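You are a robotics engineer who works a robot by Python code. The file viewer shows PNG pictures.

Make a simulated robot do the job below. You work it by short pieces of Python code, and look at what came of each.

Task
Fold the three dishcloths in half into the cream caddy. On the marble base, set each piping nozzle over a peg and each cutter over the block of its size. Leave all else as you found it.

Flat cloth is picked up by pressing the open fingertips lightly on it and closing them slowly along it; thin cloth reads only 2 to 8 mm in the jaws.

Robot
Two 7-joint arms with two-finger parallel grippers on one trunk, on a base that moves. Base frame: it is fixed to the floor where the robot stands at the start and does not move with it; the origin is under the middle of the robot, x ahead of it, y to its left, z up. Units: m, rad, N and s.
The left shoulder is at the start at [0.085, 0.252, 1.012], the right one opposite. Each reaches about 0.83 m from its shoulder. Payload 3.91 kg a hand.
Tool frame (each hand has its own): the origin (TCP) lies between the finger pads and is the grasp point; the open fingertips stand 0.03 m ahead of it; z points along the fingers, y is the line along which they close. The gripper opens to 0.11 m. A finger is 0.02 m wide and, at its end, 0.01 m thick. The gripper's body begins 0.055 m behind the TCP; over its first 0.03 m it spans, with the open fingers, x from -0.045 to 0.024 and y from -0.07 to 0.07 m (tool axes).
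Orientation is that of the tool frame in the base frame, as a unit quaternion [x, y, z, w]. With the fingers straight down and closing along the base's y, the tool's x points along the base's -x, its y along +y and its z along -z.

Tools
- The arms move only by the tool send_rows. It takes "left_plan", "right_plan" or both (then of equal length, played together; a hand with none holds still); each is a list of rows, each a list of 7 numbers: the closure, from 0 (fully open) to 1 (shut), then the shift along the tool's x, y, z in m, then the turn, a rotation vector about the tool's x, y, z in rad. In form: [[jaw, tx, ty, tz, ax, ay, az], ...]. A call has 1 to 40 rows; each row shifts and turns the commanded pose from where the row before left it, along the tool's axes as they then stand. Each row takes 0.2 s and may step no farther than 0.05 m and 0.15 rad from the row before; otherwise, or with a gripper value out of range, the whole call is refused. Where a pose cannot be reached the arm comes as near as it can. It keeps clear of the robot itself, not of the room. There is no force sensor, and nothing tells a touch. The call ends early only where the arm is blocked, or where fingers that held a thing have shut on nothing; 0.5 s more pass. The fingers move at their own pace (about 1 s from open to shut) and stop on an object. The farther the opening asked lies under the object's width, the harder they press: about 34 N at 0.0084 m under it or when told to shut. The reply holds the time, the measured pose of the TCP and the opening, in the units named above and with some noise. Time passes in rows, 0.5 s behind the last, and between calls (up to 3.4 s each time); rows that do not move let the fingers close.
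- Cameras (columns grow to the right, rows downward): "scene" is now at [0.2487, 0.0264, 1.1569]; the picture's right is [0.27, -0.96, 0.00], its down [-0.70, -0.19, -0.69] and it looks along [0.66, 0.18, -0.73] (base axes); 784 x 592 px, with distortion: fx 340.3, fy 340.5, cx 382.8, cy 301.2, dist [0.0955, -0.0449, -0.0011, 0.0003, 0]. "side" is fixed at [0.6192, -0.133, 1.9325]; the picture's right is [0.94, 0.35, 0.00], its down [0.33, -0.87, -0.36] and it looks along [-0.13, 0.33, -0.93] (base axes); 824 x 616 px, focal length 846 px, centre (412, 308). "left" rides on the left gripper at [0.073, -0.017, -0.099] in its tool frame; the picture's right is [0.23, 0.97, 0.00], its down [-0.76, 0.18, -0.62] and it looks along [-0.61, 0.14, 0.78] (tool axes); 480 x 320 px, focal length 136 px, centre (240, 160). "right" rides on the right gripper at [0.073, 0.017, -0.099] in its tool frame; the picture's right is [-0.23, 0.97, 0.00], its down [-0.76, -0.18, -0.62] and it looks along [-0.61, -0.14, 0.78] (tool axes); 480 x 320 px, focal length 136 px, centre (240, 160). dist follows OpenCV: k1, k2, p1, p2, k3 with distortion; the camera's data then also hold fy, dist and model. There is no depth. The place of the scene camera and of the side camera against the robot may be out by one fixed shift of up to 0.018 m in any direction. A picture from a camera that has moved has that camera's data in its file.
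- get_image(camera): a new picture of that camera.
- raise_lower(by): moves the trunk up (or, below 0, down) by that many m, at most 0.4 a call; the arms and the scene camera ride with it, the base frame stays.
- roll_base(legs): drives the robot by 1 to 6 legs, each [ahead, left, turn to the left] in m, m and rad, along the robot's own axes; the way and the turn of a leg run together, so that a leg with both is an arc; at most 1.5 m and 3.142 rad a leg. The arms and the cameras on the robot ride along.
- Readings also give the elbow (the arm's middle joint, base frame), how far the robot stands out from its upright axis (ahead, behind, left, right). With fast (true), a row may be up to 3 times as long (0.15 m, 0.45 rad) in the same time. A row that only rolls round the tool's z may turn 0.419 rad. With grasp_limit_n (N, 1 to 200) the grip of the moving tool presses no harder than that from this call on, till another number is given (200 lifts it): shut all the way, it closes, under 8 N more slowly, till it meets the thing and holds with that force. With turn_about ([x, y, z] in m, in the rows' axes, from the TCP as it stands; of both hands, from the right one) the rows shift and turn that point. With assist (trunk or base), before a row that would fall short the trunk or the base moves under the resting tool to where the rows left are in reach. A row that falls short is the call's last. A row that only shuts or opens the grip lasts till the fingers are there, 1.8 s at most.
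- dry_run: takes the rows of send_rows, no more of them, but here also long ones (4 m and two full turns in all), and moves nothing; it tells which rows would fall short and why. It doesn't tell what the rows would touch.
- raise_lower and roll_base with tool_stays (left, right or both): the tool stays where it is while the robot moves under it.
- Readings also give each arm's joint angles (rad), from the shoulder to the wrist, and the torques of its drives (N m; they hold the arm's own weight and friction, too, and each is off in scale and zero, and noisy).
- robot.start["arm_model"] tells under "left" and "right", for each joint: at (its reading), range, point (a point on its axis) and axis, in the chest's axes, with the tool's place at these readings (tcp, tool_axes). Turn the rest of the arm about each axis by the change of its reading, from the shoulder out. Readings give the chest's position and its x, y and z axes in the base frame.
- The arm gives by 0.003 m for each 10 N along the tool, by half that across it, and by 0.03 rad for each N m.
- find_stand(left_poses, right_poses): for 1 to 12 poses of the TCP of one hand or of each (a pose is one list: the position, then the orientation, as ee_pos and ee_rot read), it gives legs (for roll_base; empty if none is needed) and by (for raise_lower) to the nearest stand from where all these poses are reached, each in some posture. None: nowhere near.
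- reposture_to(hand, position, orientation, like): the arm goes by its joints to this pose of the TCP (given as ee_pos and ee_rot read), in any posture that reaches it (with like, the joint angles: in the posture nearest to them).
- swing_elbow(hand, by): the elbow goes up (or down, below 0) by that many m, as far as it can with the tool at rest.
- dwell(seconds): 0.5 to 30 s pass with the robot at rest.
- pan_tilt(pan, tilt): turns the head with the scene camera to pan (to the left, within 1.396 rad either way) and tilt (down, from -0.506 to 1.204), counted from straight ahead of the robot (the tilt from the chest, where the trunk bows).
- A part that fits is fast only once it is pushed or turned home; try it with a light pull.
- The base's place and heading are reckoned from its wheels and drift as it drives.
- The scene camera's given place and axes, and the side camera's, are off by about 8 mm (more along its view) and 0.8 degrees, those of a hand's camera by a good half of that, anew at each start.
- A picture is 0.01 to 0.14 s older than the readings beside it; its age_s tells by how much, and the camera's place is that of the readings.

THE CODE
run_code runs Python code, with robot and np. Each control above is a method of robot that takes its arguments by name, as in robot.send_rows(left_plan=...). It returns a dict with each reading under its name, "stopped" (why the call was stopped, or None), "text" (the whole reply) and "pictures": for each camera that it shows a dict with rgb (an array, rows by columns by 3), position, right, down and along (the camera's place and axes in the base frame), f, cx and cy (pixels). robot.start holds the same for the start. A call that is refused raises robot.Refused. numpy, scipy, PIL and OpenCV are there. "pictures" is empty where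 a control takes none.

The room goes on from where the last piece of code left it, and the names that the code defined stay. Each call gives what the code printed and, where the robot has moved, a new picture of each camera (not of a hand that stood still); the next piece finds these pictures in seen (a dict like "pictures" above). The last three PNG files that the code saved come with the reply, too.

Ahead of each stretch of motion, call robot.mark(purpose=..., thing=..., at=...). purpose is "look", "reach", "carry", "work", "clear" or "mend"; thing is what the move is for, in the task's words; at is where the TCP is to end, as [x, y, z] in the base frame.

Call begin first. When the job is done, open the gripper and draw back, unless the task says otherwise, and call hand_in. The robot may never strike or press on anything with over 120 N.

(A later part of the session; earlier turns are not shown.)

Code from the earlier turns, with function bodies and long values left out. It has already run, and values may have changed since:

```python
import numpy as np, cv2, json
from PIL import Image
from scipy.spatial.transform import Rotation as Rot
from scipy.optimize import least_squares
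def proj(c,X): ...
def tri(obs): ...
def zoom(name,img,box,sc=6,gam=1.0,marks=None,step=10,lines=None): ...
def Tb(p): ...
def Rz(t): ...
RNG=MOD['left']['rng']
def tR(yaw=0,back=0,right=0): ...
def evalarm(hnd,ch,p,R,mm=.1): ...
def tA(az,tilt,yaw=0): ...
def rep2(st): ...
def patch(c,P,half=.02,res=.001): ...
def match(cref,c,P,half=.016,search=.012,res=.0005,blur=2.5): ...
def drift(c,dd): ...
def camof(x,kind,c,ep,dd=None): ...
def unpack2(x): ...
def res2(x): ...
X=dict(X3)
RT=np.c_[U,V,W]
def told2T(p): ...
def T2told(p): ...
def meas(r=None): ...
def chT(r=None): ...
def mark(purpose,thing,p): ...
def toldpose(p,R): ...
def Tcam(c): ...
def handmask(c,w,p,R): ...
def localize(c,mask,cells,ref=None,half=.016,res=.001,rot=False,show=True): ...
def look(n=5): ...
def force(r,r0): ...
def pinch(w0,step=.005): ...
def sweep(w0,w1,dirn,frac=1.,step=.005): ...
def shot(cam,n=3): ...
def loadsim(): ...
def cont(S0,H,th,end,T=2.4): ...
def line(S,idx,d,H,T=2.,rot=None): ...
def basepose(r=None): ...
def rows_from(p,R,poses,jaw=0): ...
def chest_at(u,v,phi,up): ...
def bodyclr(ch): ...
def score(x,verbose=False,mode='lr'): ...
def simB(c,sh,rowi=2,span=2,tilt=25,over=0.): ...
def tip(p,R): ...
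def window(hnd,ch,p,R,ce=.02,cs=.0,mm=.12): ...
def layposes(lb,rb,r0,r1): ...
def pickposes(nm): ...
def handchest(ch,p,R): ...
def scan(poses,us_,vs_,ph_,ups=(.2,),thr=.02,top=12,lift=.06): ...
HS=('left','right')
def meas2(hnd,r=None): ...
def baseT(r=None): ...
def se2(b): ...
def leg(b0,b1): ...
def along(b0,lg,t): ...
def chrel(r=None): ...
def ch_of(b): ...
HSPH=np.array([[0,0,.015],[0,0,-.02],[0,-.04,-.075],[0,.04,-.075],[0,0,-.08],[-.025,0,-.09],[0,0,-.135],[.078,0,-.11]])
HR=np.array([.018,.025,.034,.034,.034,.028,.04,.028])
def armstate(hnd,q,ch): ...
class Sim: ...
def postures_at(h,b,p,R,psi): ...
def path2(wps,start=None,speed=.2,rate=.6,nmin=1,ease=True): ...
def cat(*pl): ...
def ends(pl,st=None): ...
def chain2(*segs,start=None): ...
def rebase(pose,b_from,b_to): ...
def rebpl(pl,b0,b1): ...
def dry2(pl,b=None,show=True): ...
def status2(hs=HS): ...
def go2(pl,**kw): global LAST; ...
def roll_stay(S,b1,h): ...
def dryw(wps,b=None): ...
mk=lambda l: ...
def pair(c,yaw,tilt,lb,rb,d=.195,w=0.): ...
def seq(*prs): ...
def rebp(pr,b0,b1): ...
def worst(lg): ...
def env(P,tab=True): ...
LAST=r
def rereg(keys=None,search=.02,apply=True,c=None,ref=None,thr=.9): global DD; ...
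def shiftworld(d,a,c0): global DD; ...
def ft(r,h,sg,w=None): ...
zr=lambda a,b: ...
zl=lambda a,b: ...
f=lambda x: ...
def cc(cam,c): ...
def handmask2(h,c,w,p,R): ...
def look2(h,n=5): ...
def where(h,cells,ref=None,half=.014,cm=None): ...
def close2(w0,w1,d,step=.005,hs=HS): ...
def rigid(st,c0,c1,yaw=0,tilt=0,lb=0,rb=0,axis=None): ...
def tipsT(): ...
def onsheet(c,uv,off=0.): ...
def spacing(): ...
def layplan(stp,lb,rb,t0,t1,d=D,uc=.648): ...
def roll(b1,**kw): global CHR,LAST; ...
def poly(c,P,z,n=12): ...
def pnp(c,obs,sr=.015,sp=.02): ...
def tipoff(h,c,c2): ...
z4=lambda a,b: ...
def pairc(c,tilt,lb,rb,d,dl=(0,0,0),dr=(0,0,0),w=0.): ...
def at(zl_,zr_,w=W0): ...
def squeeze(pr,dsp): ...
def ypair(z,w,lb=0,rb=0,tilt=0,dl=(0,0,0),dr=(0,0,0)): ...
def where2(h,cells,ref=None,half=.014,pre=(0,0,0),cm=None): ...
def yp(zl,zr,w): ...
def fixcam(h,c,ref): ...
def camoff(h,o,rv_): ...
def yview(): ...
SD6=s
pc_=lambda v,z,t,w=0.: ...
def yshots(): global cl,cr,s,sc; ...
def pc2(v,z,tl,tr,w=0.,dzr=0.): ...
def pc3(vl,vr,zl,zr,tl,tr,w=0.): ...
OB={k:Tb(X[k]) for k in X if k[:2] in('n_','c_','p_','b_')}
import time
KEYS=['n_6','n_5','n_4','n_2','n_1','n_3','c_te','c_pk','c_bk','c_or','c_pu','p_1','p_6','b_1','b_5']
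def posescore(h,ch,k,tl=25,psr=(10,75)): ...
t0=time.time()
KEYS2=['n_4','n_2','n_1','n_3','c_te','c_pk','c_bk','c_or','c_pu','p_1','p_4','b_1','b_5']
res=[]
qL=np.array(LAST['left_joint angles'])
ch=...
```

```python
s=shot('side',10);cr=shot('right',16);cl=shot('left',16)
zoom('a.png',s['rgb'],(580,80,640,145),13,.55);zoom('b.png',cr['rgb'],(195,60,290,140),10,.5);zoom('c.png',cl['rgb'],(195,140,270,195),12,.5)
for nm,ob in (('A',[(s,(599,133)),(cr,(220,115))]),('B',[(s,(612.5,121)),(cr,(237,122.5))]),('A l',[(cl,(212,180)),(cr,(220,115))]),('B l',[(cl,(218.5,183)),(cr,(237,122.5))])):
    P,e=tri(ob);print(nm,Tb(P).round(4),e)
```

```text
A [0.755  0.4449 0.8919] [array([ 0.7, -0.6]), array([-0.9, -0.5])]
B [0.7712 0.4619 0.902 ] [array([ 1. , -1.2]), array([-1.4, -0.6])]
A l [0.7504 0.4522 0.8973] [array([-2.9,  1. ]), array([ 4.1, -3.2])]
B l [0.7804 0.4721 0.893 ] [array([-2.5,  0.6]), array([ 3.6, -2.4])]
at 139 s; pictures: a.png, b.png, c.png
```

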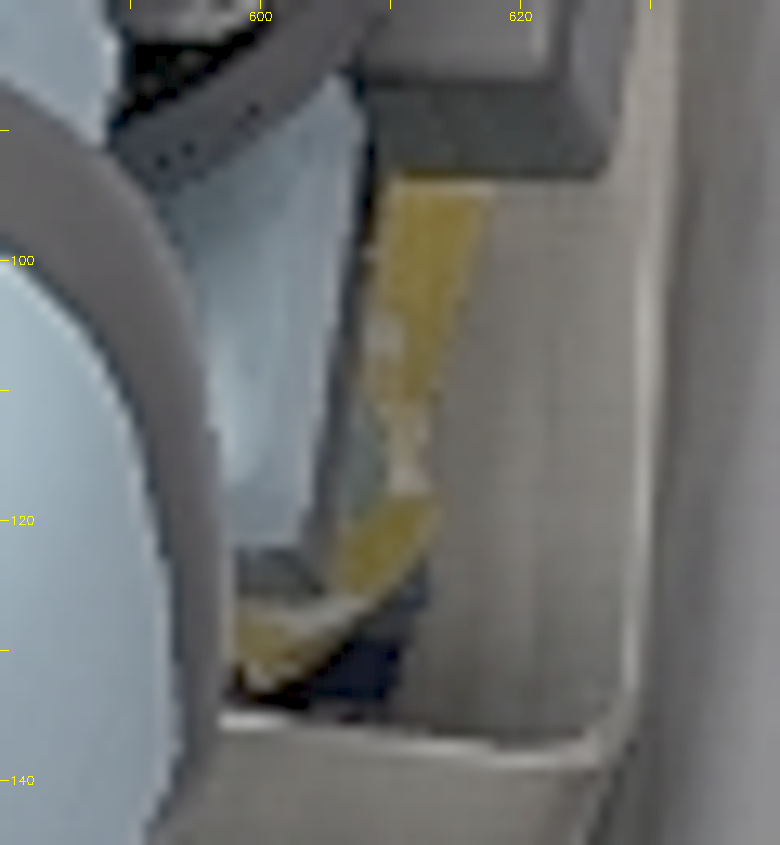

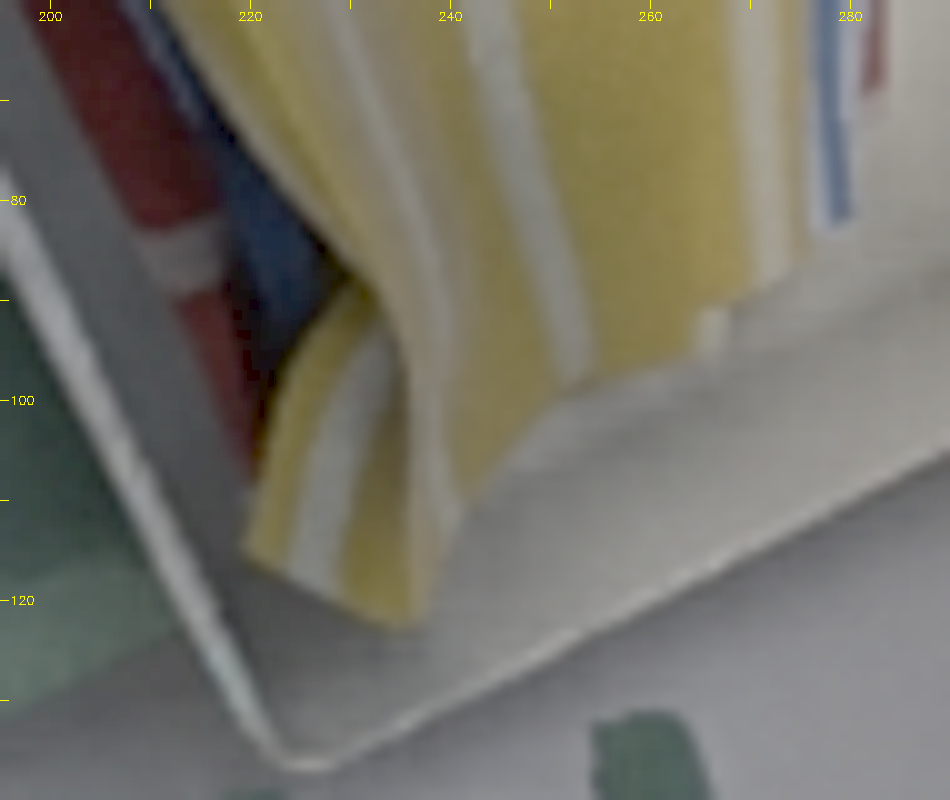

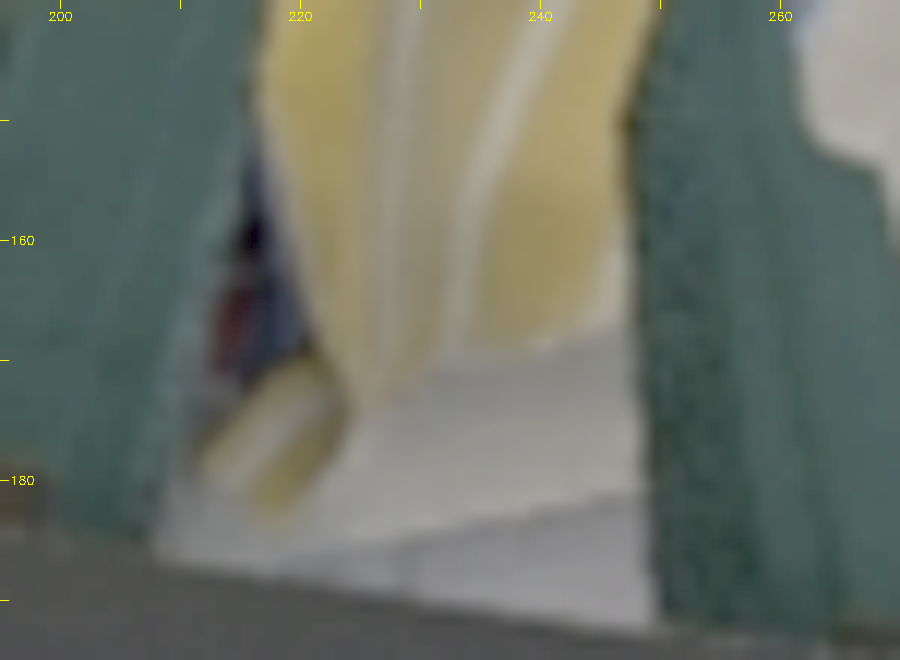

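```python
def roll_stay(S,b1,hs=('right',),nm='roll'):
    b0=S.b.copy();lg=leg(b0,b1);P={h:S.pose(h) for h in hs};log=[]
    for t in np.linspace(0,1,21)[1:]:
        S.b=along(b0,lg,t);S.rows({h:[P[h]] for h in hs},'');log+=S.last
    S.log=log;return S.rep(nm)
Sim.roll_stay=roll_stay
TL=25
def gp(c,z,az,w,tl=TL,back=.008):
    """TCP pose: the upright axis at c crosses the fingers' line `back` from the tips, the tip centre at height z"""
    R=tA(az,tl);t=np.r_[c[:2],z]+np.r_[R[:2,2]*back,0];return (t-.03*R[:,2],R,w)
JOBS=[('n_6','p_6',0,0),('n_5','p_5',0,0),('n_3','p_4',-15,0),('n_4','p_3',-10,0),('n_1','p_2',-15,0),('n_2','p_1',-15,0),('c_bk','b_5',-10,15),('c_te','b_4',-20,15),('c_pu','b_3',-15,15),('c_or','b_2',0,15),('c_pk','b_1',-20,15)]
def fullsim(PN,jobs=JOBS,show=True):
    S=Sim().roll_stay(np.array(PN,float),nm='roll' if show else '');st={'right':(*S.pose('right'),.03)};out=[worst(S.last)]
    for a,b,a1,a2 in jobs:
        w=mk([gp(OB[a],.935,a1,.04),gp(OB[a],.862,a1,.04),gp(OB[a],.945,a1,.02),gp(OB[b],.945,a2,.02),gp(OB[b],.88,a2,.02),gp(OB[b],.935,a2,.03)])
        pl=path2({'right':w},start=st,speed=.2);st=ends(pl,st);S.rows(pl,'');lg=S.last
        Q=np.array([x['right']['q'] for x in lg]);mm=np.minimum(Q-RNG[:,0],RNG[:,1]-Q).min(0)
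        if show: print(a,b,'arm %.3f hand %.3f chest %.3f gap %.3f lim %.2f(j%d) err %.3f'%(min(x['right']['ce'] for x in lg),min(x['right']['ch'] for x in lg),min(x['right']['cs'] for x in lg),min(x['gap'] for x in lg),mm.min(),mm.argmin()+1,max(x['err'] for x in lg)),'Emin v %.2f'%min(x['right']['E'][1] for x in lg),'q',Q[-1].round(2),'maxq2 %.2f'%Q[:,1].max())
    return S
for PN in [(-.08,.185,47),(-.09,.19,52),(-.07,.17,55)]:
    print('=====',PN);fullsim(PN)
```

```text
===== (-0.08, 0.185, 47)
roll: gap 0.030 body 0.037 err 0.002
   l arm 0.045 hand 0.061 chest -0.005 lim 0.21(j2) minz 0.981 | p [0.372 0.515 0.981] E [0.04 0.55 1.16] q [ 1.69 -0.19 -1.53  1.08  0.94 -1.54  0.52]
   r arm 0.084 hand 0.045 chest 0.060 lim 0.22(j4) minz 0.987 | p [0.736 0.437 0.987] E [0.41 0.21 1.18] q [ 1.7   0.37 -1.08  0.25 -1.98  1.04 -2.42]
n_6 p_6 arm 0.081 hand 0.035 chest 0.055 gap 0.117 lim 0.07(j4) err 0.013 Emin v 0.08 q [ 1.56  0.76 -1.3   1.26 -2.22  1.44 -1.82] maxq2 0.76
n_5 p_5 arm 0.115 hand 0.067 chest 0.105 gap 0.143 lim 0.56(j6) err 0.000 Emin v 0.01 q [ 1.52  0.93 -1.29  1.44 -2.2   1.43 -1.8 ] maxq2 0.97
n_3 p_4 arm 0.028 hand 0.145 chest 0.120 gap 0.159 lim 0.57(j6) err 0.000 Emin v -0.24 q [ 1.44  1.08 -1.24  1.57 -2.19  1.41 -1.82] maxq2 1.95
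n_4 p_3 arm 0.086 hand 0.035 chest 0.129 gap 0.205 lim 0.51(j7) err 0.000 Emin v -0.18 q [ 1.38  1.24 -1.21  1.68 -2.15  1.36 -1.84] maxq2 1.62
n_1 p_2 arm 0.022 hand 0.145 chest 0.136 gap 0.240 lim 0.39(j4) err 0.000 Emin v -0.24 q [ 1.29  1.39 -1.17  1.75 -2.11  1.28 -1.88] maxq2 2.03
n_2 p_1 arm 0.018 hand 0.125 chest 0.131 gap 0.289 lim 0.43(j2) err 0.000 Emin v -0.25 q [ 1.18  1.54 -1.12  1.79 -2.06  1.17 -1.93] maxq2 2.14
c_bk b_5 arm 0.092 hand 0.073 chest 0.109 gap 0.079 lim 0.47(j6) err 0.000 Emin v -0.17 q [ 1.38  0.88 -1.14  1.65 -2.28  1.51 -1.89] maxq2 1.60
c_te b_4 arm 0.024 hand 0.052 chest 0.117 gap 0.099 lim 0.40(j2) err 0.000 Emin v -0.24 q [ 1.21  1.09 -0.99  1.85 -2.26  1.48 -1.91] maxq2 2.17
c_pu b_3 arm 0.052 hand 0.215 chest 0.131 gap 0.164 lim 0.35(j4) err 0.000 Emin v -0.21 q [ 1.06  1.32 -0.91  1.98 -2.2   1.36 -1.93] maxq2 1.90
c_or b_2 arm 0.101 hand 0.053 chest 0.132 gap 0.228 lim 0.46(j4) err 0.000 Emin v -0.16 q [ 0.98  1.54 -0.94  2.05 -2.12  1.17 -1.94] maxq2 1.55
c_pk b_1 arm 0.054 hand 0.094 chest 0.139 gap 0.283 lim 0.42(j4) err 0.000 Emin v -0.21 q [ 0.87  1.75 -0.96  2.08 -2.06  0.96 -1.97] maxq2 1.93
===== (-0.09, 0.19, 52)
roll: gap 0.031 body 0.037 err 0.000
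   l arm 0.030 hand 0.019 chest -0.005 lim 0.21(j2) minz 0.981 | p [0.332 0.558 0.981] E [0.   0.56 1.16] q [ 1.69 -0.19 -1.53  1.08  0.94 -1.54  0.52]
   r arm 0.084 hand 0.045 chest 0.077 lim 0.53(j4) minz 0.987 | p [0.739 0.439 0.987] E [0.44 0.18 1.16] q [ 1.62  0.62 -1.08  0.56 -1.99  1.09 -2.28]
n_6 p_6 arm 0.081 hand 0.035 chest 0.077 gap 0.166 lim 0.27(j4) err 0.000 Emin v 0.08 q [ 1.5   0.91 -1.25  1.35 -2.21  1.44 -1.8 ] maxq2 0.92
n_5 p_5 arm 0.115 hand 0.067 chest 0.117 gap 0.193 lim 0.57(j6) err 0.000 Emin v 0.01 q [ 1.46  1.08 -1.25  1.51 -2.18  1.42 -1.79] maxq2 1.13
n_3 p_4 arm 0.055 hand 0.145 chest 0.130 gap 0.214 lim 0.50(j2) err 0.000 Emin v -0.21 q [ 1.35  1.23 -1.17  1.63 -2.16  1.38 -1.81] maxq2 2.06
n_4 p_3 arm 0.086 hand 0.035 chest 0.137 gap 0.260 lim 0.45(j7) err 0.000 Emin v -0.16 q [ 1.27  1.39 -1.14  1.72 -2.12  1.3  -1.83] maxq2 1.74
n_1 p_2 arm 0.054 hand 0.145 chest 0.130 gap 0.294 lim 0.40(j2) err 0.000 Emin v -0.21 q [ 1.15  1.55 -1.1   1.78 -2.06  1.19 -1.87] maxq2 2.16
n_2 p_1 arm 0.055 hand 0.125 chest 0.125 gap 0.343 lim 0.33(j2) err 0.000 Emin v -0.21 q [ 1.02  1.7  -1.07  1.81 -1.99  1.03 -1.91] maxq2 2.24
c_bk b_5 arm 0.113 hand 0.073 chest 0.119 gap 0.134 lim 0.46(j6) err 0.000 Emin v -0.15 q [ 1.25  1.01 -0.99  1.73 -2.29  1.52 -1.9 ] maxq2 1.75
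c_te b_4 arm 0.072 hand 0.052 chest 0.125 gap 0.154 lim 0.33(j2) err 0.000 Emin v -0.19 q [ 0.93  1.2  -0.7   1.91 -2.26  1.49 -1.94] maxq2 2.24
c_pu b_3 arm 0.107 hand 0.215 chest 0.132 gap 0.217 lim 0.35(j4) err 0.000 Emin v -0.16 q [ 0.64  1.48 -0.55  2.02 -2.15  1.27 -1.9 ] maxq2 2.10
c_or b_2 arm 0.101 hand 0.053 chest 0.137 gap 0.280 lim 0.43(j4) err 0.000 Emin v -0.13 q [ 0.54  1.8  -0.69  2.08 -2.06  0.92 -1.83] maxq2 1.80
c_pk b_1 arm 0.108 hand 0.094 chest 0.131 gap 0.336 lim 0.41(j4) err 0.000 Emin v -0.16 q [ 0.41  2.04 -0.81  2.09 -2.05  0.59 -1.77] maxq2 2.13
===== (-0.07, 0.17, 55)
roll: gap 0.031 body 0.036 err 0.000
   l arm 0.046 hand 0.017 chest -0.005 lim 0.21(j2) minz 0.981 | p [0.332 0.559 0.981] E [0.   0.55 1.16] q [ 1.69 -0.19 -1.53  1.08  0.94 -1.54  0.52]
   r arm 0.084 hand 0.045 chest 0.077 lim 0.69(j5) minz 0.987 | p [0.739 0.439 0.987] E [0.47 0.14 1.15] q [ 1.56  0.74 -1.09  0.8  -2.02  1.13 -2.11]
n_6 p_6 arm 0.081 hand 0.035 chest 0.096 gap 0.164 lim 0.51(j6) err 0.000 Emin v 0.07 q [ 1.48  0.96 -1.24  1.44 -2.22  1.48 -1.72] maxq2 0.97
n_5 p_5 arm 0.115 hand 0.067 chest 0.121 gap 0.191 lim 0.54(j6) err 0.000 Emin v -0.01 q [ 1.43  1.13 -1.24  1.6  -2.18  1.45 -1.71] maxq2 1.20
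n_3 p_4 arm 0.047 hand 0.145 chest 0.130 gap 0.212 lim 0.41(j2) err 0.000 Emin v -0.22 q [ 1.31  1.29 -1.15  1.72 -2.17  1.41 -1.72] maxq2 2.16
n_4 p_3 arm 0.086 hand 0.035 chest 0.139 gap 0.259 lim 0.58(j7) err 0.000 Emin v -0.17 q [ 1.21  1.45 -1.11  1.82 -2.12  1.31 -1.73] maxq2 1.86
n_1 p_2 arm 0.052 hand 0.145 chest 0.125 gap 0.293 lim 0.30(j4) err 0.000 Emin v -0.21 q [ 1.08  1.62 -1.07  1.88 -2.07  1.18 -1.76] maxq2 2.24
n_2 p_1 arm 0.047 hand 0.125 chest 0.120 gap 0.342 lim 0.25(j2) err 0.000 Emin v -0.22 q [ 0.94  1.79 -1.06  1.92 -2.01  0.99 -1.78] maxq2 2.32
c_bk b_5 arm 0.105 hand 0.073 chest 0.120 gap 0.132 lim 0.41(j6) err 0.000 Emin v -0.16 q [ 1.18  1.03 -0.92  1.79 -2.31  1.57 -1.83] maxq2 1.86
c_te b_4 arm 0.060 hand 0.052 chest 0.120 gap 0.153 lim 0.26(j2) err 0.000 Emin v -0.21 q [ 0.91  1.25 -0.71  1.98 -2.26  1.5  -1.83] maxq2 2.31
c_pu b_3 arm 0.105 hand 0.215 chest 0.130 gap 0.214 lim 0.25(j4) err 0.000 Emin v -0.16 q [ 0.63  1.55 -0.6   2.1  -2.16  1.24 -1.77] maxq2 2.15
c_or b_2 arm 0.101 hand 0.053 chest 0.141 gap 0.278 lim 0.34(j4) err 0.000 Emin v -0.13 q [ 0.58  1.86 -0.78  2.17 -2.11  0.91 -1.69] maxq2 1.86
c_pk b_1 arm 0.110 hand 0.094 chest 0.126 gap 0.334 lim 0.31(j4) err 0.000 Emin v -0.15 q [ 0.45  2.08 -0.9   2.19 -2.16  0.59 -1.6 ] maxq2 2.21
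at 139 s; pictures: none, as the robot has not moved
```

```python
PN=np.array([-.09,.19,52.])
for (u,v,z,bk,tl,yaw) in [(.53,.40,.985,14,21,0),(.52,.39,.98,20,25,0),(.54,.39,.99,25,25,-10),(.50,.39,.98,25,20,0),(.52,.40,.96,30,20,0),(.52,.38,.99,30,25,-15)]:
    R=Rz(np.radians(yaw))@tR(0,bk,tl);pl=path2({'left':[(np.array([u,v,z]),R,.03)]},speed=.15)
    print('=====',u,v,z,bk,tl,yaw);S=Sim().rows(pl,'left').roll_stay(PN)
```

```text
===== 0.53 0.4 0.985 14 21 0
left: gap 0.031 body 0.031 err 0.000
   l arm 0.078 hand 0.137 chest -0.008 lim 0.18(j2) minz 0.982 | p [0.53  0.4   0.985] E [0.23 0.51 1.16] q [ 1.68 -0.22 -1.53  1.2   0.94 -1.62  0.64]
   r arm 0.084 hand 0.044 chest 0.075 lim 0.69(j5) minz 0.987 | p [0.739 0.439 0.987] E [0.57 0.09 1.13] q [ 1.55  0.51 -1.19  1.18 -2.18  1.25 -1.74]
roll: gap 0.063 body 0.037 err 0.000
   l arm 0.038 hand 0.068 chest -0.008 lim 0.18(j2) minz 0.985 | p [0.322 0.507 0.985] E [0.01 0.56 1.16] q [ 1.68 -0.22 -1.53  1.2   0.94 -1.62  0.64]
   r arm 0.084 hand 0.045 chest 0.077 lim 0.53(j4) minz 0.987 | p [0.739 0.439 0.987] E [0.44 0.18 1.16] q [ 1.62  0.62 -1.08  0.56 -1.99  1.09 -2.28]
===== 0.52 0.39 0.98 20 25 0
left: gap 0.033 body 0.031 err 0.000
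   l arm 0.073 hand 0.135 chest -0.004 lim 0.22(j2) minz 0.980 | p [0.52 0.39 0.98] E [0.22 0.52 1.16] q [ 1.67 -0.18 -1.59  1.35  0.84 -1.61  0.74]
   r arm 0.084 hand 0.044 chest 0.075 lim 0.69(j5) minz 0.987 | p [0.739 0.439 0.987] E [0.57 0.09 1.13] q [ 1.55  0.51 -1.19  1.18 -2.18  1.25 -1.74]
roll: gap 0.083 body 0.037 err 0.000
   l arm 0.029 hand 0.086 chest -0.004 lim 0.22(j2) minz 0.980 | p [0.314 0.495 0.98 ] E [-0.    0.57  1.16] q [ 1.67 -0.18 -1.59  1.35  0.84 -1.61  0.74]
   r arm 0.084 hand 0.045 chest 0.077 lim 0.53(j4) minz 0.987 | p [0.739 0.439 0.987] E [0.44 0.18 1.16] q [ 1.62  0.62 -1.08  0.56 -1.99  1.09 -2.28]
===== 0.54 0.39 0.99 25 25 -10
left: gap 0.032 body 0.031 err 0.000
   l arm 0.059 hand 0.133 chest -0.003 lim 0.23(j2) minz 0.982 | p [0.54 0.39 0.99] E [0.22 0.54 1.16] q [ 1.68 -0.13 -1.59  1.4   0.8  -1.44  0.59]
   r arm 0.084 hand 0.044 chest 0.075 lim 0.69(j5) minz 0.987 | p [0.739 0.439 0.987] E [0.57 0.09 1.13] q [ 1.55  0.51 -1.19  1.18 -2.18  1.25 -1.74]
roll: gap 0.067 body 0.037 err 0.000
   l arm 0.014 hand 0.074 chest 0.002 lim 0.27(j2) minz 0.990 | p [0.334 0.499 0.99 ] E [-0.01  0.58  1.16] q [ 1.68 -0.13 -1.59  1.4   0.8  -1.44  0.59]
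   r arm 0.084 hand 0.045 chest 0.077 lim 0.53(j4) minz 0.987 | p [0.739 0.439 0.987] E [0.44 0.18 1.16] q [ 1.62  0.62 -1.08  0.56 -1.99  1.09 -2.28]
===== 0.5 0.39 0.98 25 20 0
left: gap 0.037 body 0.031 err 0.000
   l arm 0.043 hand 0.134 chest -0.001 lim 0.25(j2) minz 0.980 | p [0.5  0.39 0.98] E [0.2  0.55 1.15] q [ 1.64 -0.07 -1.57  1.54  0.8  -1.56  0.82]
   r arm 0.084 hand 0.044 chest 0.075 lim 0.69(j5) minz 0.987 | p [0.739 0.439 0.987] E [0.57 0.09 1.13] q [ 1.55  0.51 -1.19  1.18 -2.18  1.25 -1.74]
roll: gap 0.109 body 0.037 err 0.000
   l arm 0.001 hand 0.084 chest 0.010 lim 0.33(j2) minz 0.980 | p [0.295 0.491 0.98 ] E [-0.03  0.59  1.15] q [ 1.64 -0.07 -1.57  1.54  0.8  -1.56  0.82]
   r arm 0.084 hand 0.045 chest 0.077 lim 0.53(j4) minz 0.987 | p [0.739 0.439 0.987] E [0.44 0.18 1.16] q [ 1.62  0.62 -1.08  0.56 -1.99  1.09 -2.28]
===== 0.52 0.4 0.96 30 20 0
left: gap 0.035 body 0.031 err 0.000
   l arm 0.041 hand 0.132 chest -0.001 lim 0.25(j2) minz 0.960 | p [0.52 0.4  0.96] E [0.2  0.55 1.13] q [ 1.61 -0.05 -1.6   1.5   0.7  -1.43  0.81]
   r arm 0.084 hand 0.044 chest 0.075 lim 0.69(j5) minz 0.987 | p [0.739 0.439 0.987] E [0.57 0.09 1.13] q [ 1.55  0.51 -1.19  1.18 -2.18  1.25 -1.74]
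roll: gap 0.096 body 0.037 err 0.000
   l arm -0.000 hand 0.071 chest 0.011 lim 0.35(j2) minz 0.960 | p [0.313 0.505 0.96 ] E [-0.03  0.6   1.13] q [ 1.61 -0.05 -1.6   1.5   0.7  -1.43  0.81]
   r arm 0.084 hand 0.045 chest 0.077 lim 0.53(j4) minz 0.987 | p [0.739 0.439 0.987] E [0.44 0.18 1.16] q [ 1.62  0.62 -1.08  0.56 -1.99  1.09 -2.28]
===== 0.52 0.38 0.99 30 25 -15
left: gap 0.034 body 0.031 err 0.000
   l arm 0.032 hand 0.131 chest -0.001 lim 0.24(j2) minz 0.982 | p [0.52 0.38 0.99] E [0.2  0.56 1.15] q [ 1.67 -0.03 -1.6   1.59  0.72 -1.38  0.61]
   r arm 0.084 hand 0.044 chest 0.075 lim 0.69(j5) minz 0.987 | p [0.739 0.439 0.987] E [0.57 0.09 1.13] q [ 1.55  0.51 -1.19  1.18 -2.18  1.25 -1.74]
roll: gap 0.092 body 0.037 err 0.000
   l arm -0.009 hand 0.082 chest 0.013 lim 0.37(j2) minz 0.990 | p [0.316 0.485 0.99 ] E [-0.03  0.6   1.15] q [ 1.67 -0.03 -1.6   1.59  0.72 -1.38  0.61]
   r arm 0.084 hand 0.045 chest 0.077 lim 0.53(j4) minz 0.987 | p [0.739 0.439 0.987] E [0.44 0.18 1.16] q [ 1.62  0.62 -1.08  0.56 -1.99  1.09 -2.28]
at 139 s; pictures: none, as the robot has not moved
```

```python
PN=np.array([-.085,.185,52.])
pl=path2({'left':[(np.array([.535,.402,.988]),tR(0,11,19),.04)]},speed=.15)
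S=Sim().rows(pl,'left').roll_stay(PN);dry2(pl)
mark('clear','yellow dishcloth',pl['left'][-1][0]);go2(pl)
S=Sim().roll_stay(PN)
assert worst(S.last)[0]>.035
mark('reach','piping nozzle',gp(OB['n_6'],.862,0,.04)[0])
roll(PN,tool_stays='right')
r=robot.pan_tilt(pan=-.95,tilt=.62);LAST=r;print(r['stopped'],r['head pan, tilt']);status2()
```

```text
left: gap 0.028 body 0.031 err 0.000
   l arm 0.081 hand 0.136 chest -0.012 lim 0.15(j2) minz 0.982 | p [0.535 0.402 0.988] E [0.23 0.5  1.16] q [ 1.69 -0.25 -1.51  1.11  0.99 -1.63  0.59]
   r arm 0.084 hand 0.044 chest 0.075 lim 0.69(j5) minz 0.987 | p [0.739 0.439 0.987] E [0.57 0.09 1.13] q [ 1.55  0.51 -1.19  1.18 -2.18  1.25 -1.74]
roll: gap 0.052 body 0.037 err 0.000
   l arm 0.051 hand 0.067 chest -0.012 lim 0.15(j2) minz 0.988 | p [0.332 0.505 0.988] E [0.02 0.54 1.16] q [ 1.69 -0.25 -1.51  1.11  0.99 -1.63  0.59]
   r arm 0.084 hand 0.045 chest 0.077 lim 0.56(j4) minz 0.987 | p [0.739 0.439 0.987] E [0.44 0.17 1.16] q [ 1.61  0.62 -1.08  0.59 -2.    1.1  -2.25]
3 rows: every row is in reach
t 139.9 stopped None base [ 0.065  0.167 41.017] chest z 1.2234
  left p [0.5361 0.4022 0.9884] err [1.1 0.2 0.4] [-0.002  0.004  0.002] w 0.0406 q [1.682, -0.255, -1.496, 1.098, 0.983, -1.634, 0.583] E [0.235 0.5   1.163]
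roll: gap 0.051 body 0.037 err 0.000
   l arm 0.053 hand 0.067 chest -0.012 lim 0.15(j2) minz 0.989 | p [0.332 0.505 0.989] E [0.02 0.54 1.16] q [ 1.68 -0.26 -1.5   1.1   0.98 -1.63  0.58]
   r arm 0.084 hand 0.044 chest 0.077 lim 0.55(j4) minz 0.987 | p [0.739 0.439 0.987] E [0.44 0.17 1.16] q [ 1.61  0.62 -1.08  0.59 -2.    1.1  -2.25]
t 143.7 stopped None base [-0.081  0.186 51.862] chest z 1.2233
  left p [0.3349 0.5062 0.9878] err [0. 0. 0.] [0. 0. 0.] w 0.0406 q [1.682, -0.255, -1.496, 1.098, 0.981, -1.632, 0.583] E [0.021 0.544 1.163]
  right p [0.7413 0.4388 0.986 ] err [0. 0. 0.] [0. 0. 0.] w 0.031 q [1.62, 0.623, -1.098, 0.586, -1.981, 1.094, -2.258] E [0.445 0.173 1.162]
None [-0.948, 0.62]
t 145.7 stopped None base [-0.081  0.186 51.862] chest z 1.2234
  left p [0.3345 0.5064 0.9879] err [-0.4  0.2  0.1] [0. 0. 0.] w 0.0406 q [1.682, -0.255, -1.496, 1.098, 0.981, -1.634, 0.583] E [0.021 0.544 1.163]
  right p [0.7407 0.4391 0.9861] err [-0.7  0.3  0.1] [-0.001 -0.002  0.002] w 0.031 q [1.62, 0.625, -1.098, 0.586, -1.983, 1.094, -2.258] E [0.445 0.173 1.162]
at 146 s; pictures: scene, right, left, side
```

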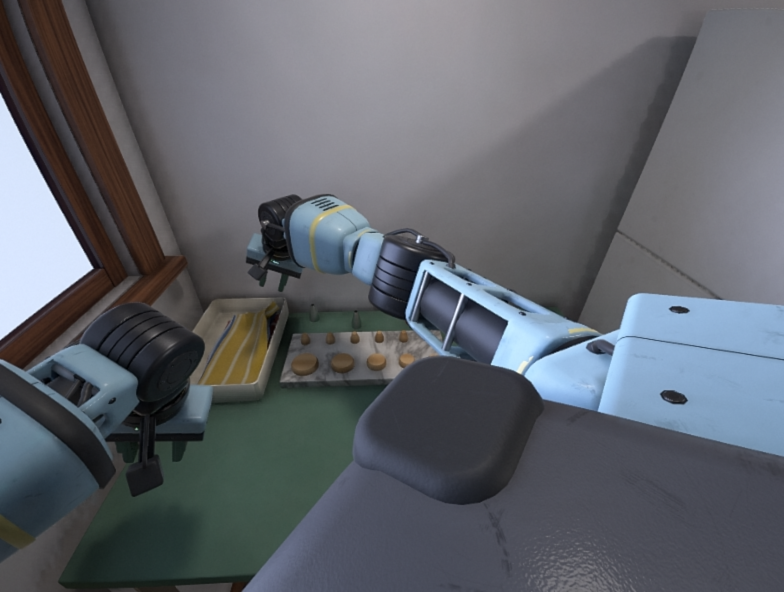

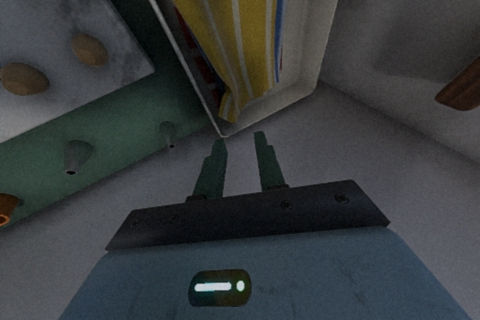

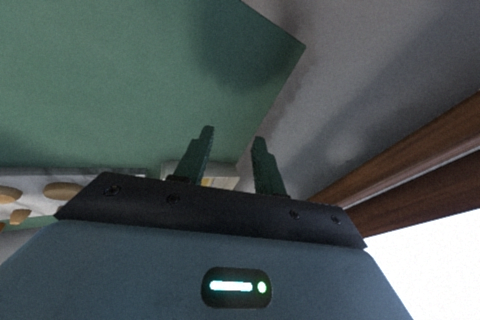

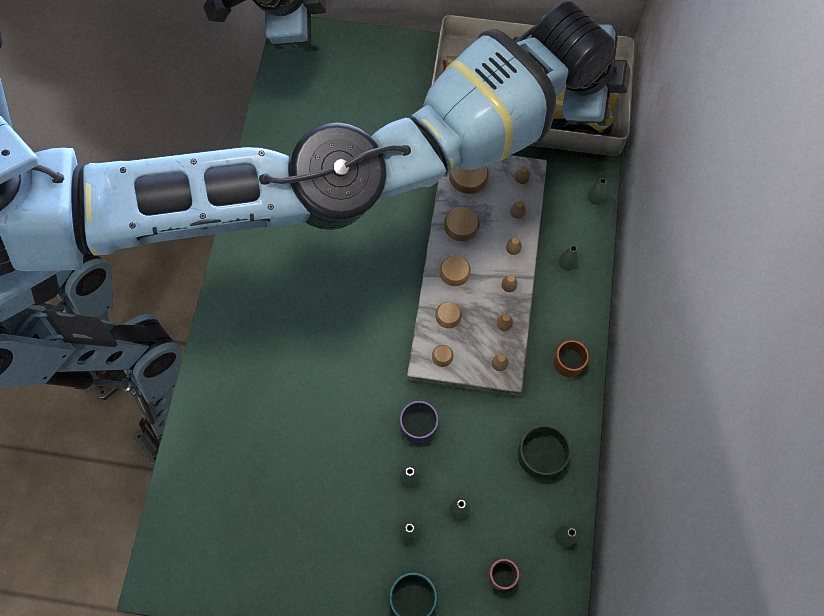

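```python
from scipy.ndimage import map_coordinates,gaussian_filter
from scipy.spatial import ConvexHull
SD7=shot('side',24)
ZM=.868
def circ(c,r,z,n=48):
    a=np.arange(n)*2*np.pi/n;return np.c_[c[0]+r*np.cos(a),c[1]+r*np.sin(a),np.full(n,z)]
def pj(cam,P): return proj(cam,np.asarray(P)@RT.T)
def sil(cam,c,r0,z0,r1,z1,n=48):
    """silhouette of an upright cone stump: 3D points and outward picture normals"""
    A=np.r_[circ(c,r0,z0,n),circ(c,r1,z1,n)];px=pj(cam,A);v=ConvexHull(px).vertices;out=[]
    for i,j in zip(v,np.roll(v,-1)):
        L=np.linalg.norm(px[j]-px[i]);m=max(1,int(L/1.5));d=(px[j]-px[i])/L
        for k in range(m): out.append((i,j,(k+.5)/m,d[1],-d[0]))
    return np.array(out)
def silpts(S_,c,r0,z0,r1,z1,n=48):
    A=np.r_[circ(c,r0,z0,n),circ(c,r1,z1,n)];i,j=S_[:,0].astype(int),S_[:,1].astype(int);return A[i]*(1-S_[:,2:3])+A[j]*S_[:,2:3]
def woodimg(cam):
    a=cam['rgb'].astype(float);return gaussian_filter((a[...,0]-a[...,2])/(a.sum(2)+20),.5)
def prof(img,px,nr,rng):
    t=np.arange(-rng,rng+.01,.25);Q=px[:,None]+nr[:,None]*t[None,:,None]-.5;return t,map_coordinates(img,[Q[...,1],Q[...,0]],order=1,mode='nearest')
def peak(t,g):
    k=np.clip(g.argmax(1),1,len(t)-2);i=np.arange(len(g));a,b,c=g[i,k-1],g[i,k],g[i,k+1];return t[k]+.25*np.clip(.5*(a-c)/np.minimum(a-2*b+c,-1e-9),-1,1),b
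def edges(img,px,nr,rng):
    t,p=prof(img,px,nr,rng+1);g=-gaussian_filter(p,(0,3),order=(0,1))*4;return peak(t[4:-4],g[:,4:-4])
def ridges(img,px,nr,rng,sg=3):
    t,p=prof(img,px,nr,rng+2);g=-gaussian_filter(p,(0,sg),order=(0,2))*16;return peak(t[8:-8],g[:,8:-8])
def fitstump(cam,x0,free,img=None,mask=None,rngs=(3,1.5,1.5),thr=.008):
    """x=(u,v,r0,z0,r1,z1)"""
    img=woodimg(cam) if img is None else img;x=np.array(x0,float);free=list(free)
    for rng in rngs:
        S_=sil(cam,x[:2],*x[2:]);px=pj(cam,silpts(S_,x[:2],*x[2:]));nr=S_[:,3:];d,g=edges(img,px,nr,rng);ok=g>thr
        if mask is not None: ok&=~mask[np.clip(px[:,1].astype(int),0,mask.shape[0]-1),np.clip(px[:,0].astype(int),0,mask.shape[1]-1)]
        tg=px+nr*d[:,None]
        def f(y):
            z=x.copy();z[free]=y*1e-3;return ((pj(cam,silpts(S_,z[:2],*z[2:]))-tg)*nr).sum(1)[ok]
        so=least_squares(f,x[free]*1e3,loss='cauchy',f_scale=.4);x[free]=so.x*1e-3
    return x,np.median(np.abs(so.fun)),ok.mean()
def lum(cam): return gaussian_filter(np.log(cam['rgb'].astype(float).sum(2)+30),.4)
def cnorm(cam,P):
    px=pj(cam,P);d=np.roll(px,-1,0)-np.roll(px,1,0);d/=np.linalg.norm(d,axis=1,keepdims=True);nr=np.c_[d[:,1],-d[:,0]];nr*=np.sign(((px-px.mean(0))*nr).sum());return px,nr
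def fitring(cam,x0,free,img=None,mask=None,rngs=(3,1.5,1),thr=.02):
    """x=(u,v,r,z)"""
    img=lum(cam) if img is None else img;x=np.array(x0,float);free=list(free)
    for rng in rngs:
        px,nr=cnorm(cam,circ(x,x[2],x[3],72));d,g=ridges(img,px,nr,rng);ok=(g>thr)&(px[:,1]<img.shape[0]-3)&(px.min(1)>3)&(px[:,0]<img.shape[1]-3)
        if mask is not None: ok&=~mask[np.clip(px[:,1].astype(int),0,mask.shape[0]-1),np.clip(px[:,0].astype(int),0,mask.shape[1]-1)]
        tg=px+nr*d[:,None]
        def f(y):
            z=x.copy();z[free]=y*1e-3;return ((pj(cam,circ(z,z[2],z[3],72))-tg)*nr).sum(1)[ok]
        so=least_squares(f,x[free]*1e3,loss='cauchy',f_scale=.4);x[free]=so.x*1e-3
    return x,np.median(np.abs(so.fun)),ok.mean()
def silline(cam,x):
    A=np.r_[circ(x,x[2],x[3]),circ(x,x[4],x[5])];px=pj(cam,A);v=ConvexHull(px).vertices;return px[np.r_[v,v[0]]]
def cline(cam,x): px=pj(cam,circ(x,x[2],x[3]));return np.r_[px,px[:1]]
MOD={};L=[]
for k,r in zip(['b_1','b_2','b_3','b_4','b_5'],(.014,.0175,.021,.0245,.028)):
    x,e,fr=fitstump(SD7,[*OB[k][:2],r,ZM,r-.002,.8814],(0,1,2,4));MOD[k]=x;print(k,(x*1e3).round(1),round(e,2),round(fr,2));L.append(silline(SD7,x))
for k in ['p_%d'%i for i in range(1,7)]:
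    x,e,fr=fitstump(SD7,[*OB[k][:2],.01,ZM,.0045,.893],(0,1,2));MOD[k]=x;print(k,(x*1e3).round(1),round(e,2),round(fr,2));L.append(silline(SD7,x))
for k,r in zip(['c_pk','c_or','c_pu','c_te','c_bk'],(.0165,.02,.0235,.027,.0305)):
    x,e,fr=fitring(SD7,[*OB[k][:2],r,.8787],(0,1,2));MOD[k]=x;print(k,(x*1e3).round(1),round(e,2),round(fr,2));L.append(cline(SD7,x))
zoom('a.png',SD7['rgb'],(410,150,600,400),4,.7,lines=L);zoom('b.png',SD7['rgb'],(380,390,600,616),4,.6,lines=L)
```

```text
b_1 [579.4  87.4  13.7 868.   12.1 881.4] 0.14 1.0
b_2 [579.4 144.3  16.8 868.   16.2 881.4] 0.17 1.0
b_3 [579.6 209.3  20.6 868.   18.8 881.4] 0.14 1.0
b_4 [579.6 281.   24.1 868.   22.  881.4] 0.12 1.0
b_5 [579.5 359.4  27.5 868.   27.  881.4] 0.18 0.7
p_1 [654.6  90.   10.6 868.    4.5 893. ] 0.16 1.0
p_2 [654.6 145.5  10.3 868.    4.5 893. ] 0.18 1.0
p_3 [654.8 201.6  10.2 868.    4.5 893. ] 0.19 1.0
p_4 [654.6 257.4  10.1 868.    4.5 893. ] 0.14 1.0
p_5 [654.8 313.2   9.8 868.    4.5 893. ] 0.17 1.0
p_6 [654.7 369.    9.8 868.    4.5 893. ] 0.19 1.0
c_pk [ 688.8 -171.8   15.9  878.7] 0.06 1.0
c_or [746.4 111.1  19.4 878.7] 0.05 1.0
c_pu [561.8  -2.9  22.9 878.7] 0.04 1.0
c_te [ 585.9 -213.8   26.3  878.7] 0.09 0.72
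c_bk [722.7 -17.2  29.9 878.7] 0.07 1.0
at 146 s; pictures: a.png, b.png
```

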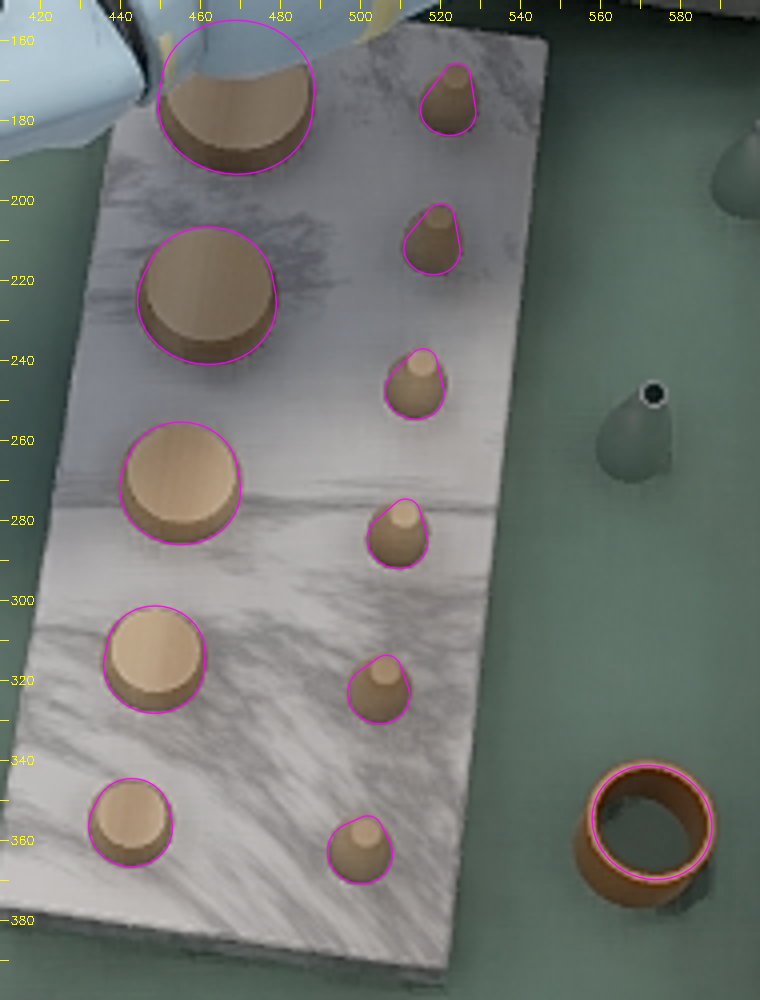

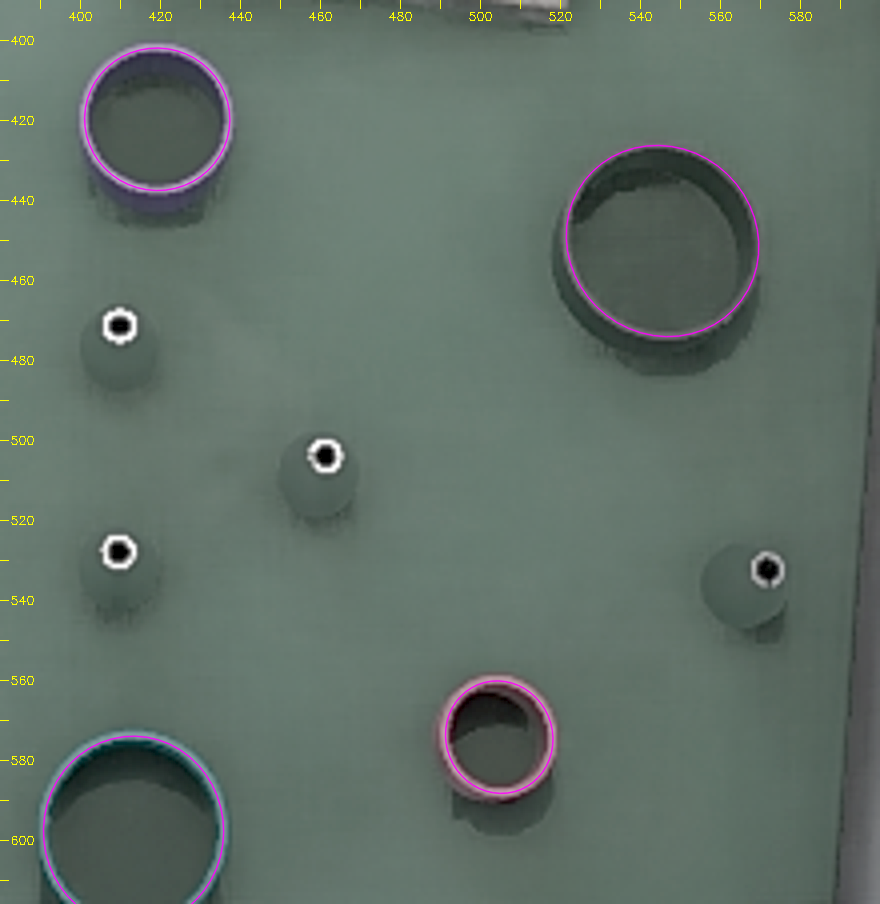

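```python
for i in range(5):
    k='b_%d'%(i+1);r=.0136+.0035*i;x,e,fr=fitstump(SD6 if i==4 else SD7,[*MOD[k][:2],r,ZM,r-.0017,.8814],(0,1));MOD[k]=x;print(k,(x*1e3).round(1),round(e,2))
for i in range(6):
    k='p_%d'%(i+1);x,e,fr=fitstump(SD7,[*MOD[k][:2],.0102,ZM,.0043,.893],(0,1));MOD[k]=x;print(k,(x*1e3).round(1),round(e,2))
for i in range(6):
    k='n_%d'%(i+1);x,e,fr=fitring(SD7,[*OB[k][:2],.004,.8956],(0,1,2),rngs=(1.5,1,1));MOD[k]=x;print(k,(x*1e3).round(1),round(e,2),fr)
NZ=lambda c,zb:[c[0],c[1],.0128,zb,.0047,zb+.0452]
def camx(c,t,x):
    """camera c moved with the tool: shift x[:3] of the point t and turn x[3:] about it (table axes)"""
    Rr=Rot.from_rotvec(RT@x[3:]).as_matrix();c2=dict(c);tw=RT@t;c2['position']=tw+RT@x[:3]+Rr@(c['position']-tw)
    for k in('right','down','along'):c2[k]=Rr@c[k]
    return c2
OFF=np.array([0,0,.003,.012,.008,0.])
GONE=set()
def scenemask(c2,keys):
    out={}
    for k in keys:
        x=MOD[k];st={'b':x,'p':x}.get(k[0])
        if k[0]=='n': st=NZ(x,x[3]-.0452)
        if k[0]=='c': st=[x[0],x[1],x[2]+.001,x[3]-.028,x[2]+.001,x[3]]
        out[k]=(np.linalg.norm(RT@np.r_[x[:2],.87]-c2['position']),silline(c2,np.array(st)))
    return out
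def fitcam(h='right',x0=None,extra=None,n=8,name='a.png',box=(0,0,480,240),sc_=2.5,rngs=(4,2.5,1.5,1.2),cm=None,skip=(),gam=.5):
    global OFF,CAMT,CAM2,MASK
    c,m=cm or look2(h,n);p,R=meas2(h);t=p+.03*R[:,2];x=np.array(OFF if x0 is None else x0,float);xp=x.copy();W=woodimg(c);Lm=lum(c)
    if extra is not None: m=m|extra
    c2=camx(c,t,x);keys=[]
    for k in MOD:
        if k in GONE or k in skip: continue
        P=RT@np.r_[MOD[k][:2],.88]-c2['position'];px=pj(c2,np.r_[MOD[k][:2],.88])
        if P@c2['along']>.06 and np.linalg.norm(P)<(.30 if k[0] in 'np' else .38) and -20<px[0]<500 and -20<px[1]<330: keys.append(k)
    for rng in rngs:
        c2=camx(c,t,x);PP=[];TG=[];NR=[];KK=[];sm=scenemask(c2,keys)
        for k in keys:
            y=MOD[k]
            if k[0] in 'bp': S_=sil(c2,y[:2],*y[2:]);P=silpts(S_,y[:2],*y[2:]);px=pj(c2,P);nr=S_[:,3:];d,g=edges(W,px,nr,rng);ok=g>.008
            else:
                P=circ(y,y[2],y[3],72 if k[0]=='c' else 16);px,nr=cnorm(c2,P);d,g=ridges(Lm,px,nr,min(rng,2) if k[0]=='n' else rng,sg=2.5);ok=g>.02
                if k[0]=='n' and np.ptp(px,axis=0).min()<3.5: continue
            ok&=(px.min(1)>4)&(px[:,0]<476)&(px[:,1]<316);ix=np.clip(px.astype(int),0,[479,319]);ok&=~m[ix[:,1],ix[:,0]]
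            for k2,(dist,pl_) in sm.items():
                if k2!=k and (dist<sm[k][0] or (k[0] in 'bp' and k2[0] in 'bp')):
                    ok&=np.array([cv2.pointPolygonTest(pl_.astype(np.float32),(float(a),float(b)),True)<-1.5 for a,b in px])
            PP.append(P[ok]);TG.append((px+nr*d[:,None])[ok]);NR.append(nr[ok]);KK+=[k]*int(ok.sum())
        PP,TG,NR=map(np.concatenate,(PP,TG,NR));KK=np.array(KK)
        pri=np.array([.008,.008,.003,.008,.008,.01])
        def f(y):
            e=((pj(camx(c,t,y*1e-3),PP)-TG)*NR).sum(1);e=np.sign(e)*np.sqrt(np.log1p((e/.5)**2))*.6
            return np.r_[e,(y*1e-3-xp)/pri]
        so=least_squares(f,x*1e3);x=so.x*1e-3
    c2=camx(c,t,x);e=((pj(c2,PP)-TG)*NR).sum(1);sd=np.sqrt(np.diag(np.linalg.inv(so.jac.T@so.jac)))
    print('off mm',(x[:3]*1e3).round(1),'turn',x[3:].round(4),'sd',sd[:3].round(1),'|',' '.join('%s:%d/%.2f'%(k,(KK==k).sum(),np.median(np.abs(e[KK==k]))) for k in keys if (KK==k).any()))
    print('   true tip',(t+x[:3]).round(4));OFF=x;CAMT=c;CAM2=c2;MASK=m
    if name: showfit(name,c2,keys,box,sc_,gam=gam)
    return x
def showfit(name,c2,keys,box,sc_,more=(),gam=.5):
    L=list(more)
    for k in keys:
        y=MOD[k];L.append(silline(c2,y) if k[0] in 'bp' else cline(c2,y))
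        if k[0]=='n': L.append(silline(c2,np.array(NZ(y,y[3]-.0452))))
    x0,y0,x1,y1=box;im=cv2.resize(c2['rgb'][y0:y1,x0:x1],None,fx=sc_,fy=sc_,interpolation=cv2.INTER_CUBIC);im=np.ascontiguousarray((255*(im/255.)**gam).astype(np.uint8));ov=im.copy()
    for l in L: cv2.polylines(ov,[np.round((np.clip((l-[x0,y0])*sc_,-2e4,2e4)-.5)*16).astype(np.int32)],False,(255,0,255),1,cv2.LINE_AA,4)
    Image.fromarray(cv2.addWeighted(im,.45,ov,.55,0)).save(name)
x=fitcam(x0=[0,0,.003,.005,.005,0],rngs=(6,4,2.5,1.5,1.2),box=(0,0,300,240),sc_=3.5)
```

```text
b_1 [579.4  87.4  13.6 868.   11.9 881.4] 0.1
b_2 [579.4 144.9  17.1 868.   15.4 881.4] 0.16
b_3 [579.6 209.3  20.6 868.   18.9 881.4] 0.15
b_4 [579.6 280.8  24.1 868.   22.4 881.4] 0.18
b_5 [579.6 359.1  27.6 868.   25.9 881.4] 0.3
p_1 [654.6  89.9  10.2 868.    4.3 893. ] 0.27
p_2 [654.6 145.6  10.2 868.    4.3 893. ] 0.12
p_3 [654.8 201.6  10.2 868.    4.3 893. ] 0.19
p_4 [654.6 257.5  10.2 868.    4.3 893. ] 0.13
p_5 [654.8 313.6  10.2 868.    4.3 893. ] 0.24
p_6 [654.7 369.4  10.2 868.    4.3 893. ] 0.23
n_1 [560.5 -72.1   4.  895.6] 0.08 1.0
n_2 [ 570.2 -138.1    4.   895.6] 0.08 1.0
n_3 [ 627.1 -101.2    3.9  895.6] 0.07 1.0
n_4 [ 760.6 -114.3    4.1  895.6] 0.06 1.0
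n_5 [732.4 255.7   4.4 895.6] 0.11 1.0
n_6 [764.4 364.5   4.3 895.6] 0.11 1.0
off mm [-3.9  0.7  2.9] turn [ 0.0122 -0.0049 -0.0037] sd [0.5 0.4 0.8] | p_5:70/0.59 p_6:63/0.38 n_5:16/0.20 n_6:16/0.43
   true tip [0.747  0.4495 0.9625]
at 146 s; pictures: a.png
```

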